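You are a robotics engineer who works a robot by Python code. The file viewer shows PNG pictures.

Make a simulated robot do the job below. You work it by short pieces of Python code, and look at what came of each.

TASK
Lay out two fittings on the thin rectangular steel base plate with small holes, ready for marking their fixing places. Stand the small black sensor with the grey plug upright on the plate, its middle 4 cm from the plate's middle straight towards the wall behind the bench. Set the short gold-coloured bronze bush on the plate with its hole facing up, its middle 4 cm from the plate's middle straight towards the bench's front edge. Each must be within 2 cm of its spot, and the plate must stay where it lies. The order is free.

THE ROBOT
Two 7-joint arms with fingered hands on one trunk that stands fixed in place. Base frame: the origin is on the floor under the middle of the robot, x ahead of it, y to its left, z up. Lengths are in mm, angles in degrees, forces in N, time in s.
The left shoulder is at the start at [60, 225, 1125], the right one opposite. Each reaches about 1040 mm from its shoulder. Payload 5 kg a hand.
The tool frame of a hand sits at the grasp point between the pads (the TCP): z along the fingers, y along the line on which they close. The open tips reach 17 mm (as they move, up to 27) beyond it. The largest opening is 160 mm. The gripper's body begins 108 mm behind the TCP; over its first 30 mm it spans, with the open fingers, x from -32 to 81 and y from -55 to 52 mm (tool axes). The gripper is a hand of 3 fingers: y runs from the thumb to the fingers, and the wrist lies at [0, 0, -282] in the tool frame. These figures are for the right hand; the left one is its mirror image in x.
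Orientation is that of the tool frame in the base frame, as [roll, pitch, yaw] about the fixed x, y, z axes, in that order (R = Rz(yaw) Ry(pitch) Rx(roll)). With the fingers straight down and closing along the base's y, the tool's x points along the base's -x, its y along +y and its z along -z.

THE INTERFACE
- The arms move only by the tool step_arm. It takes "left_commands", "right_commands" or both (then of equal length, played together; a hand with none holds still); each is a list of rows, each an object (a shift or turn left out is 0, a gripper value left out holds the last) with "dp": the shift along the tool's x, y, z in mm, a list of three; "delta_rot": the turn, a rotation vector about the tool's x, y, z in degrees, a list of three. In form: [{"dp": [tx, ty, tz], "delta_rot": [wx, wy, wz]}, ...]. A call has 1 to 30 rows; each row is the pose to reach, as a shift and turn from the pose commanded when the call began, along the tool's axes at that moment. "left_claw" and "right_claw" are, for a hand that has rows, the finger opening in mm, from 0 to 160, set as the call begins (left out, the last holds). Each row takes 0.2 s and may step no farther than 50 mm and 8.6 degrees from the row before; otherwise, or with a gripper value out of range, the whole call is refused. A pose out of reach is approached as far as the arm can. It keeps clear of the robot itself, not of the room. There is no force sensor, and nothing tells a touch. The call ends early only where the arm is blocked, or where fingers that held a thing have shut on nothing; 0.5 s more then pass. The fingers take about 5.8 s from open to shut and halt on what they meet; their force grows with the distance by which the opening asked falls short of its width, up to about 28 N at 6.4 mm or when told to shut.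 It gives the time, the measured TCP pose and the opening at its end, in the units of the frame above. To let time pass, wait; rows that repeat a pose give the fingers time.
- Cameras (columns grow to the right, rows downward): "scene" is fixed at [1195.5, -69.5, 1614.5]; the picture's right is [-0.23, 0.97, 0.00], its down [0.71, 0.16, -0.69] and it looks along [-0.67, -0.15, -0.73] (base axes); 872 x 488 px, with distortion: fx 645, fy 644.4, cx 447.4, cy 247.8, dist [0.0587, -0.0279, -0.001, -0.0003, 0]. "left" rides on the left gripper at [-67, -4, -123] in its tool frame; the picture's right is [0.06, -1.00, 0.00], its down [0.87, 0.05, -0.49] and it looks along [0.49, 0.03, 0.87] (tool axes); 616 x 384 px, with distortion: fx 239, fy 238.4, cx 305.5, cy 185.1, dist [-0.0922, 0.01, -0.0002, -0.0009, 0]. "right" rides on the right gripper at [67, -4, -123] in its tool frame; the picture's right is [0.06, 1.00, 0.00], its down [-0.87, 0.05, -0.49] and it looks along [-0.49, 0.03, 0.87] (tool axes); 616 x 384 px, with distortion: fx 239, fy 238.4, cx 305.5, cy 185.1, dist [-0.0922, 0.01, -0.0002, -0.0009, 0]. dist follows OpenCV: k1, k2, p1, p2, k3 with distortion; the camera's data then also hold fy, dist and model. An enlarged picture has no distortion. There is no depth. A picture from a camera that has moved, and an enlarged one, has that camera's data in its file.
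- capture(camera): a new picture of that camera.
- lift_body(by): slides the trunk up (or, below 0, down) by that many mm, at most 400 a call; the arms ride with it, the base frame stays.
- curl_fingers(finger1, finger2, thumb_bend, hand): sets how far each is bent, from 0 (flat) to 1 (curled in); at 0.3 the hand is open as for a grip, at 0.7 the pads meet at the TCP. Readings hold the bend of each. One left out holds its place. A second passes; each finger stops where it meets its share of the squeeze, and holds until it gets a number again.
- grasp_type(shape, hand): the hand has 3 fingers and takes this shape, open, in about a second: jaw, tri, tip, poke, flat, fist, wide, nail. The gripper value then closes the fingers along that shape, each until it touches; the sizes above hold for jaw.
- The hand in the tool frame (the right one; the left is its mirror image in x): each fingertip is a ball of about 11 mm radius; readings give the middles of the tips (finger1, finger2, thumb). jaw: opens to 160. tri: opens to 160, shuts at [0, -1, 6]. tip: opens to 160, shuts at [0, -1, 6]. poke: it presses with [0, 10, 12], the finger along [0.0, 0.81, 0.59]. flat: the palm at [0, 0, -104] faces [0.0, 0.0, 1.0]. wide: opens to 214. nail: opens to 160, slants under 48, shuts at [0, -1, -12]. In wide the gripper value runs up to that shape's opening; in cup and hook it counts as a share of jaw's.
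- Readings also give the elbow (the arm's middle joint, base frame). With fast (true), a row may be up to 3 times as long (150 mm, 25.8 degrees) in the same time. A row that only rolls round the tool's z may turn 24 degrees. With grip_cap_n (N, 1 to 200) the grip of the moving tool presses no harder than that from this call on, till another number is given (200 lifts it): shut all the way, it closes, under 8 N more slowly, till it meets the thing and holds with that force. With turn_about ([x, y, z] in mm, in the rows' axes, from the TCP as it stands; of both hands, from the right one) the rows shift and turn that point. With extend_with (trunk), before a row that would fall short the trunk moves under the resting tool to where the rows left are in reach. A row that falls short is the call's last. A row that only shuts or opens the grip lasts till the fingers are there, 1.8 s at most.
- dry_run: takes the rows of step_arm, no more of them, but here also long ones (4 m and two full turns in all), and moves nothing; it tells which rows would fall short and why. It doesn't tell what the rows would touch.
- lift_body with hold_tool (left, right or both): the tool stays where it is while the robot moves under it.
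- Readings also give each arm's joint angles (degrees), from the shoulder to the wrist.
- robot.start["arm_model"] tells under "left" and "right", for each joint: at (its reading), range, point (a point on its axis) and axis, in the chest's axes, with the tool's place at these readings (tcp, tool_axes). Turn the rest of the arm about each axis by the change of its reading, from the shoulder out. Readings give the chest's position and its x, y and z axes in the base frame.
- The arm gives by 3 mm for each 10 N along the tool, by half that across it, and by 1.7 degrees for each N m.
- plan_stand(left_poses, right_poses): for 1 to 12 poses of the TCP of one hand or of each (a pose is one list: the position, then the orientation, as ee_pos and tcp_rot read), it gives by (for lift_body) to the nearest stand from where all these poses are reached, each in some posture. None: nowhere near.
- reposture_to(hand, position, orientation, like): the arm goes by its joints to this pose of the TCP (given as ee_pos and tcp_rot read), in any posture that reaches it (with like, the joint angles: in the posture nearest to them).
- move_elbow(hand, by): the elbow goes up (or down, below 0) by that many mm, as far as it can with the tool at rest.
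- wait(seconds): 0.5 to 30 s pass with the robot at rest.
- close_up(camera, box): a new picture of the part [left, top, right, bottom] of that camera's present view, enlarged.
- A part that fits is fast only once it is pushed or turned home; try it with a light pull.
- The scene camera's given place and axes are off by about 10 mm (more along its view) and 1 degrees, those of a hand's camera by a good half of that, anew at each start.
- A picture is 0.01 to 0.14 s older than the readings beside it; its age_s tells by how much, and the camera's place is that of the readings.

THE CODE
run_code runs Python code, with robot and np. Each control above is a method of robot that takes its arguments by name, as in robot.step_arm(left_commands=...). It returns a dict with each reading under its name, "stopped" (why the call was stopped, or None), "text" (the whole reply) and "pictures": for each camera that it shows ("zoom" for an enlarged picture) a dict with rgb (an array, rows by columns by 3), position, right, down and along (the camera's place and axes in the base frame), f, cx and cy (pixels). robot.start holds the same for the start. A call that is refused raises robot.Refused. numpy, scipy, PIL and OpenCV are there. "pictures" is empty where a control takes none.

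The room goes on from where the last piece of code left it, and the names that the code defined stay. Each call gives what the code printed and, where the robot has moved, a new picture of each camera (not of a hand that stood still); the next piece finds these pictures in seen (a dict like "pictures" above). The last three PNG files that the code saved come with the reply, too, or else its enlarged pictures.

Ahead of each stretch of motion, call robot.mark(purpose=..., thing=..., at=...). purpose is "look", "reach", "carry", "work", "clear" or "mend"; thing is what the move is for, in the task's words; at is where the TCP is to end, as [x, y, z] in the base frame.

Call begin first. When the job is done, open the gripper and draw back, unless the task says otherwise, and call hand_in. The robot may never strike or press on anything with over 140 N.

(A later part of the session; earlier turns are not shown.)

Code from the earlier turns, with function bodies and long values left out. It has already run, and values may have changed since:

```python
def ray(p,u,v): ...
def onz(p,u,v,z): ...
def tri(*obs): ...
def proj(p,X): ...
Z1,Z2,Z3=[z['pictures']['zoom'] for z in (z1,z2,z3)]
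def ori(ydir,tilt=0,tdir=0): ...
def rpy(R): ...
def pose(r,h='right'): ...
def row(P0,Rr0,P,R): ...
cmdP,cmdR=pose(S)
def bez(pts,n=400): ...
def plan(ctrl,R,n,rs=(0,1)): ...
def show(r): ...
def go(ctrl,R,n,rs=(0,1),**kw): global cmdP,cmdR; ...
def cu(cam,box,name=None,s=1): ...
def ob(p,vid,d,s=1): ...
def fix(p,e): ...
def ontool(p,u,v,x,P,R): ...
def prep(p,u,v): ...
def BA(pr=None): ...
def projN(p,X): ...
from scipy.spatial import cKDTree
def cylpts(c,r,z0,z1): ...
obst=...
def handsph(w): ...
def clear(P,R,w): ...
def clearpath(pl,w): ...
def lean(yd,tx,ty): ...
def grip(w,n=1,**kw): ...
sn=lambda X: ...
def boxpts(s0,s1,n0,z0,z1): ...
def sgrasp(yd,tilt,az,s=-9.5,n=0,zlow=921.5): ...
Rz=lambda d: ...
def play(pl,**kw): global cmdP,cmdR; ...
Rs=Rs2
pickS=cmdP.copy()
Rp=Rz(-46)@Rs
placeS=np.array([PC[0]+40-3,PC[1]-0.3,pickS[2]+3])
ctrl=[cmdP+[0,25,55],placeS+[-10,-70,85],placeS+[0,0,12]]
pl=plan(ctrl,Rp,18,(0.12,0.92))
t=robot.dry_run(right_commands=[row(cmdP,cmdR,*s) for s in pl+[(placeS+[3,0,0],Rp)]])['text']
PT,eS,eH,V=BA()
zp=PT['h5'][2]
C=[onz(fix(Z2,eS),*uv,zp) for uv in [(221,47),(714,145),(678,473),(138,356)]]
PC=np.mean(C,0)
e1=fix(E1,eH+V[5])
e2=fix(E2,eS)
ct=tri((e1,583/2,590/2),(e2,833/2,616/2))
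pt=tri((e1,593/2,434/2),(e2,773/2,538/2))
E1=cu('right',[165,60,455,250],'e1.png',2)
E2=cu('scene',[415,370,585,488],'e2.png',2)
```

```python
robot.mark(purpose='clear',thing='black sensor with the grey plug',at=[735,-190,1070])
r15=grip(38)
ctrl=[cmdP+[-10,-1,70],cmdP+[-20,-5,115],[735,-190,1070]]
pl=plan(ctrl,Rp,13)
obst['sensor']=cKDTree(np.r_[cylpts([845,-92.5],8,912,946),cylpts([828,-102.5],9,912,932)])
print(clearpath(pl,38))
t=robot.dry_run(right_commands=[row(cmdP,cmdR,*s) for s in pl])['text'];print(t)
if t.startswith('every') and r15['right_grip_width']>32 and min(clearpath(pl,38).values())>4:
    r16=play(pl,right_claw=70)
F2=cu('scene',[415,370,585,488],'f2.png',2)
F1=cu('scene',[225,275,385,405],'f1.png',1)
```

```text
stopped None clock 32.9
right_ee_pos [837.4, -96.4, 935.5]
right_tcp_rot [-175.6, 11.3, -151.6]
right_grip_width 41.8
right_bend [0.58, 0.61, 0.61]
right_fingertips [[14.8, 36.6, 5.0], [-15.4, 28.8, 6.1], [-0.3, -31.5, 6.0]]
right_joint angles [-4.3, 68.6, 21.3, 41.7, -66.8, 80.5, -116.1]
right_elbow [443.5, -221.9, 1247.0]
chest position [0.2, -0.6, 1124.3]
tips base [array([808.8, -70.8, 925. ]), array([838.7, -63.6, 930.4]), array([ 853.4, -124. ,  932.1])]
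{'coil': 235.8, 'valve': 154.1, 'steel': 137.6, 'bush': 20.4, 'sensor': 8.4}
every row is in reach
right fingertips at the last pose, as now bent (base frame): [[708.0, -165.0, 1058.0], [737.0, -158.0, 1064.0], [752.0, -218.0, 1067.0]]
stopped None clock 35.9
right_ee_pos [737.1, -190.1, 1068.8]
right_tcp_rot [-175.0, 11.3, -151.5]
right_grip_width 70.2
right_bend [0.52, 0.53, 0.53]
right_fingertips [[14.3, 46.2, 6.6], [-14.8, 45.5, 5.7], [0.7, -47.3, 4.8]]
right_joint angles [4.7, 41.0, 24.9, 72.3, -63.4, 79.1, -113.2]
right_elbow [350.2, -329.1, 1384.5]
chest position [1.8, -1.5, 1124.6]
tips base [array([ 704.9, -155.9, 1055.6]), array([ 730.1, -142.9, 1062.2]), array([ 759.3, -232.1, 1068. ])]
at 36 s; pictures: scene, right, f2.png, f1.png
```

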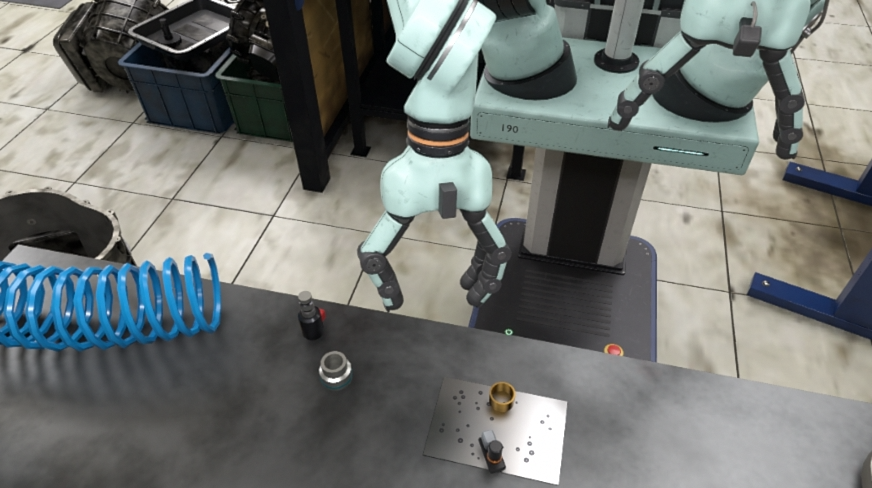

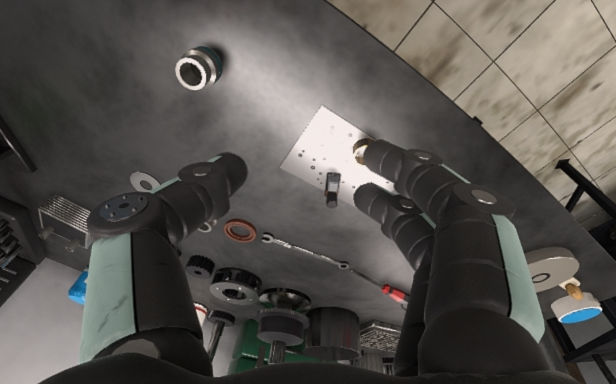

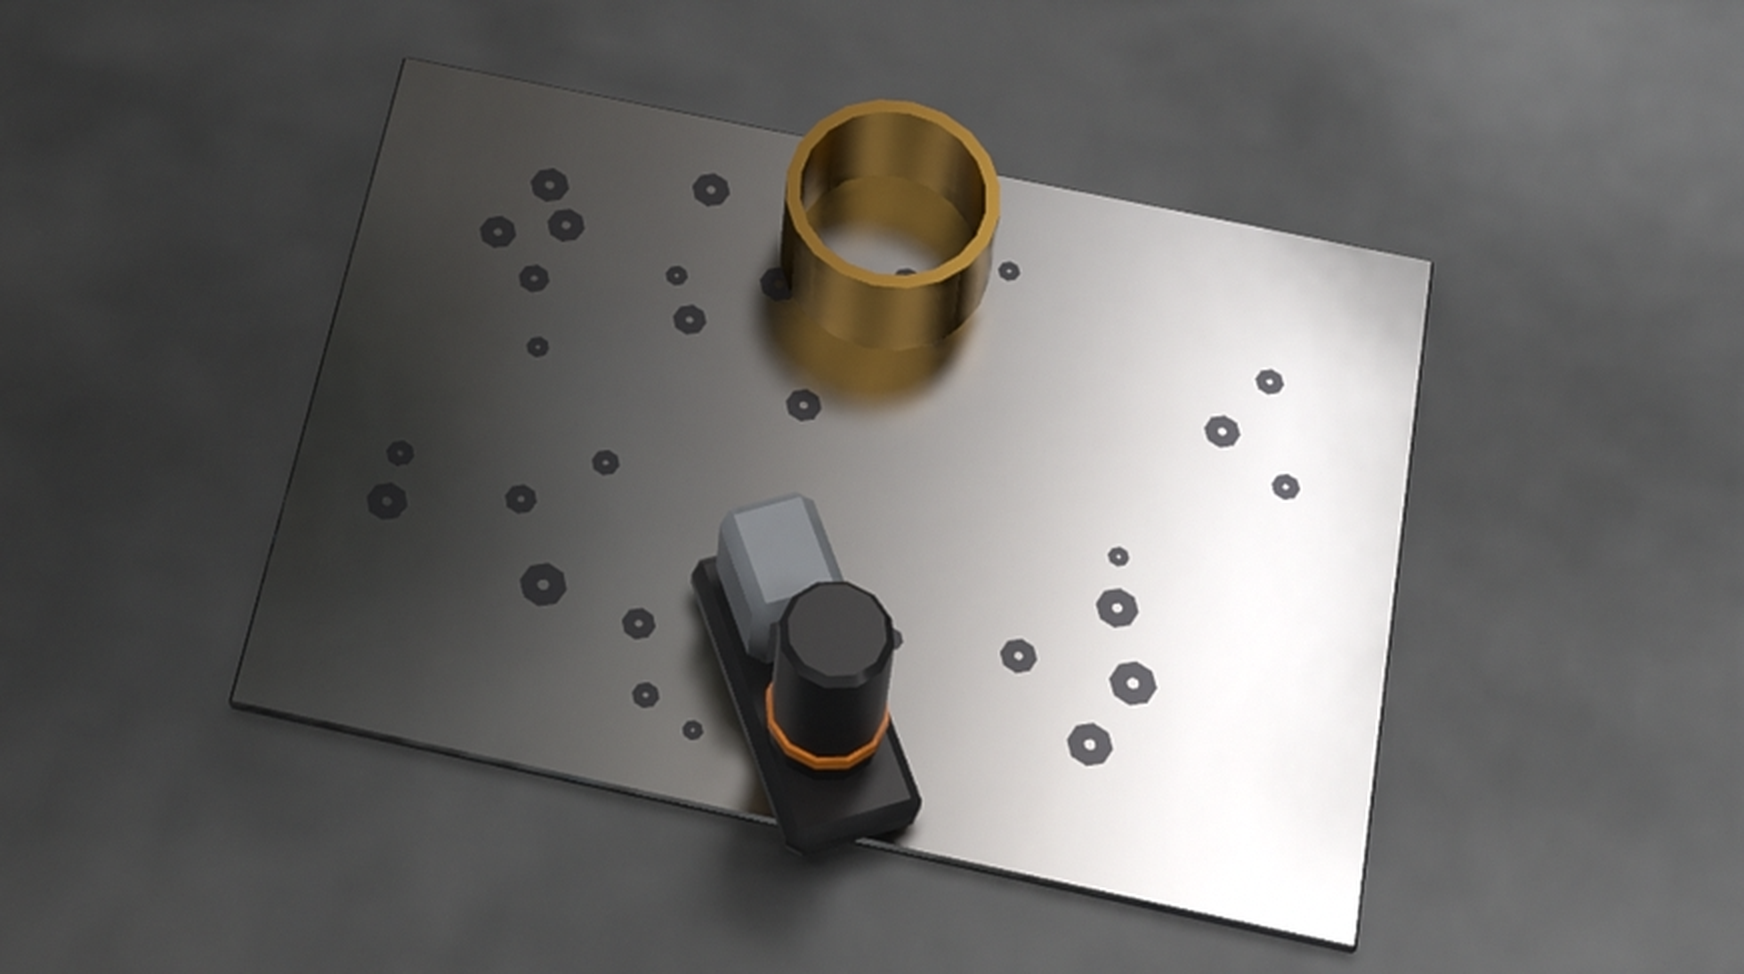

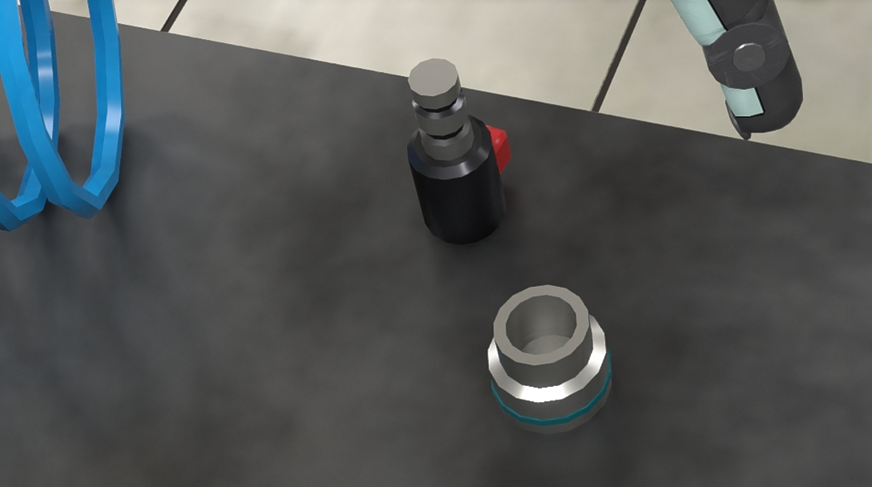

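```python
f=fix(F2,eS);q=lambda u,v,z:onz(f,u/2-.25,v/2-.25,z)
C2_=[q(*uv,zp) for uv in [(405,59),(1432,262),(1355,944),(231,702)]];M=np.mean(C2_,0)
print('plate shift',M-PC)
print('bush',q(893,194,zp+17.7)-M)
c_=q(837,629,zp+36);p_=q(784,550,zp+22.3);d=(c_-p_)*[1,1,0];d/=np.linalg.norm(d)
print('sensor middle',c_-7.7*d-M,'barrel',c_-M,'corner',q(790,845,zp+3)-M)
```

```text
plate shift [0.1 0.1 0. ]
bush [-36.7  -1.   17.7]
sensor middle [36.2 -0.4 36. ] barrel [42.9  3.4 36. ] corner [58.9  1.6  3. ]
at 36 s; pictures: none, as the robot has not moved
```

Request:
hand_in()

```text
Handed in.
```

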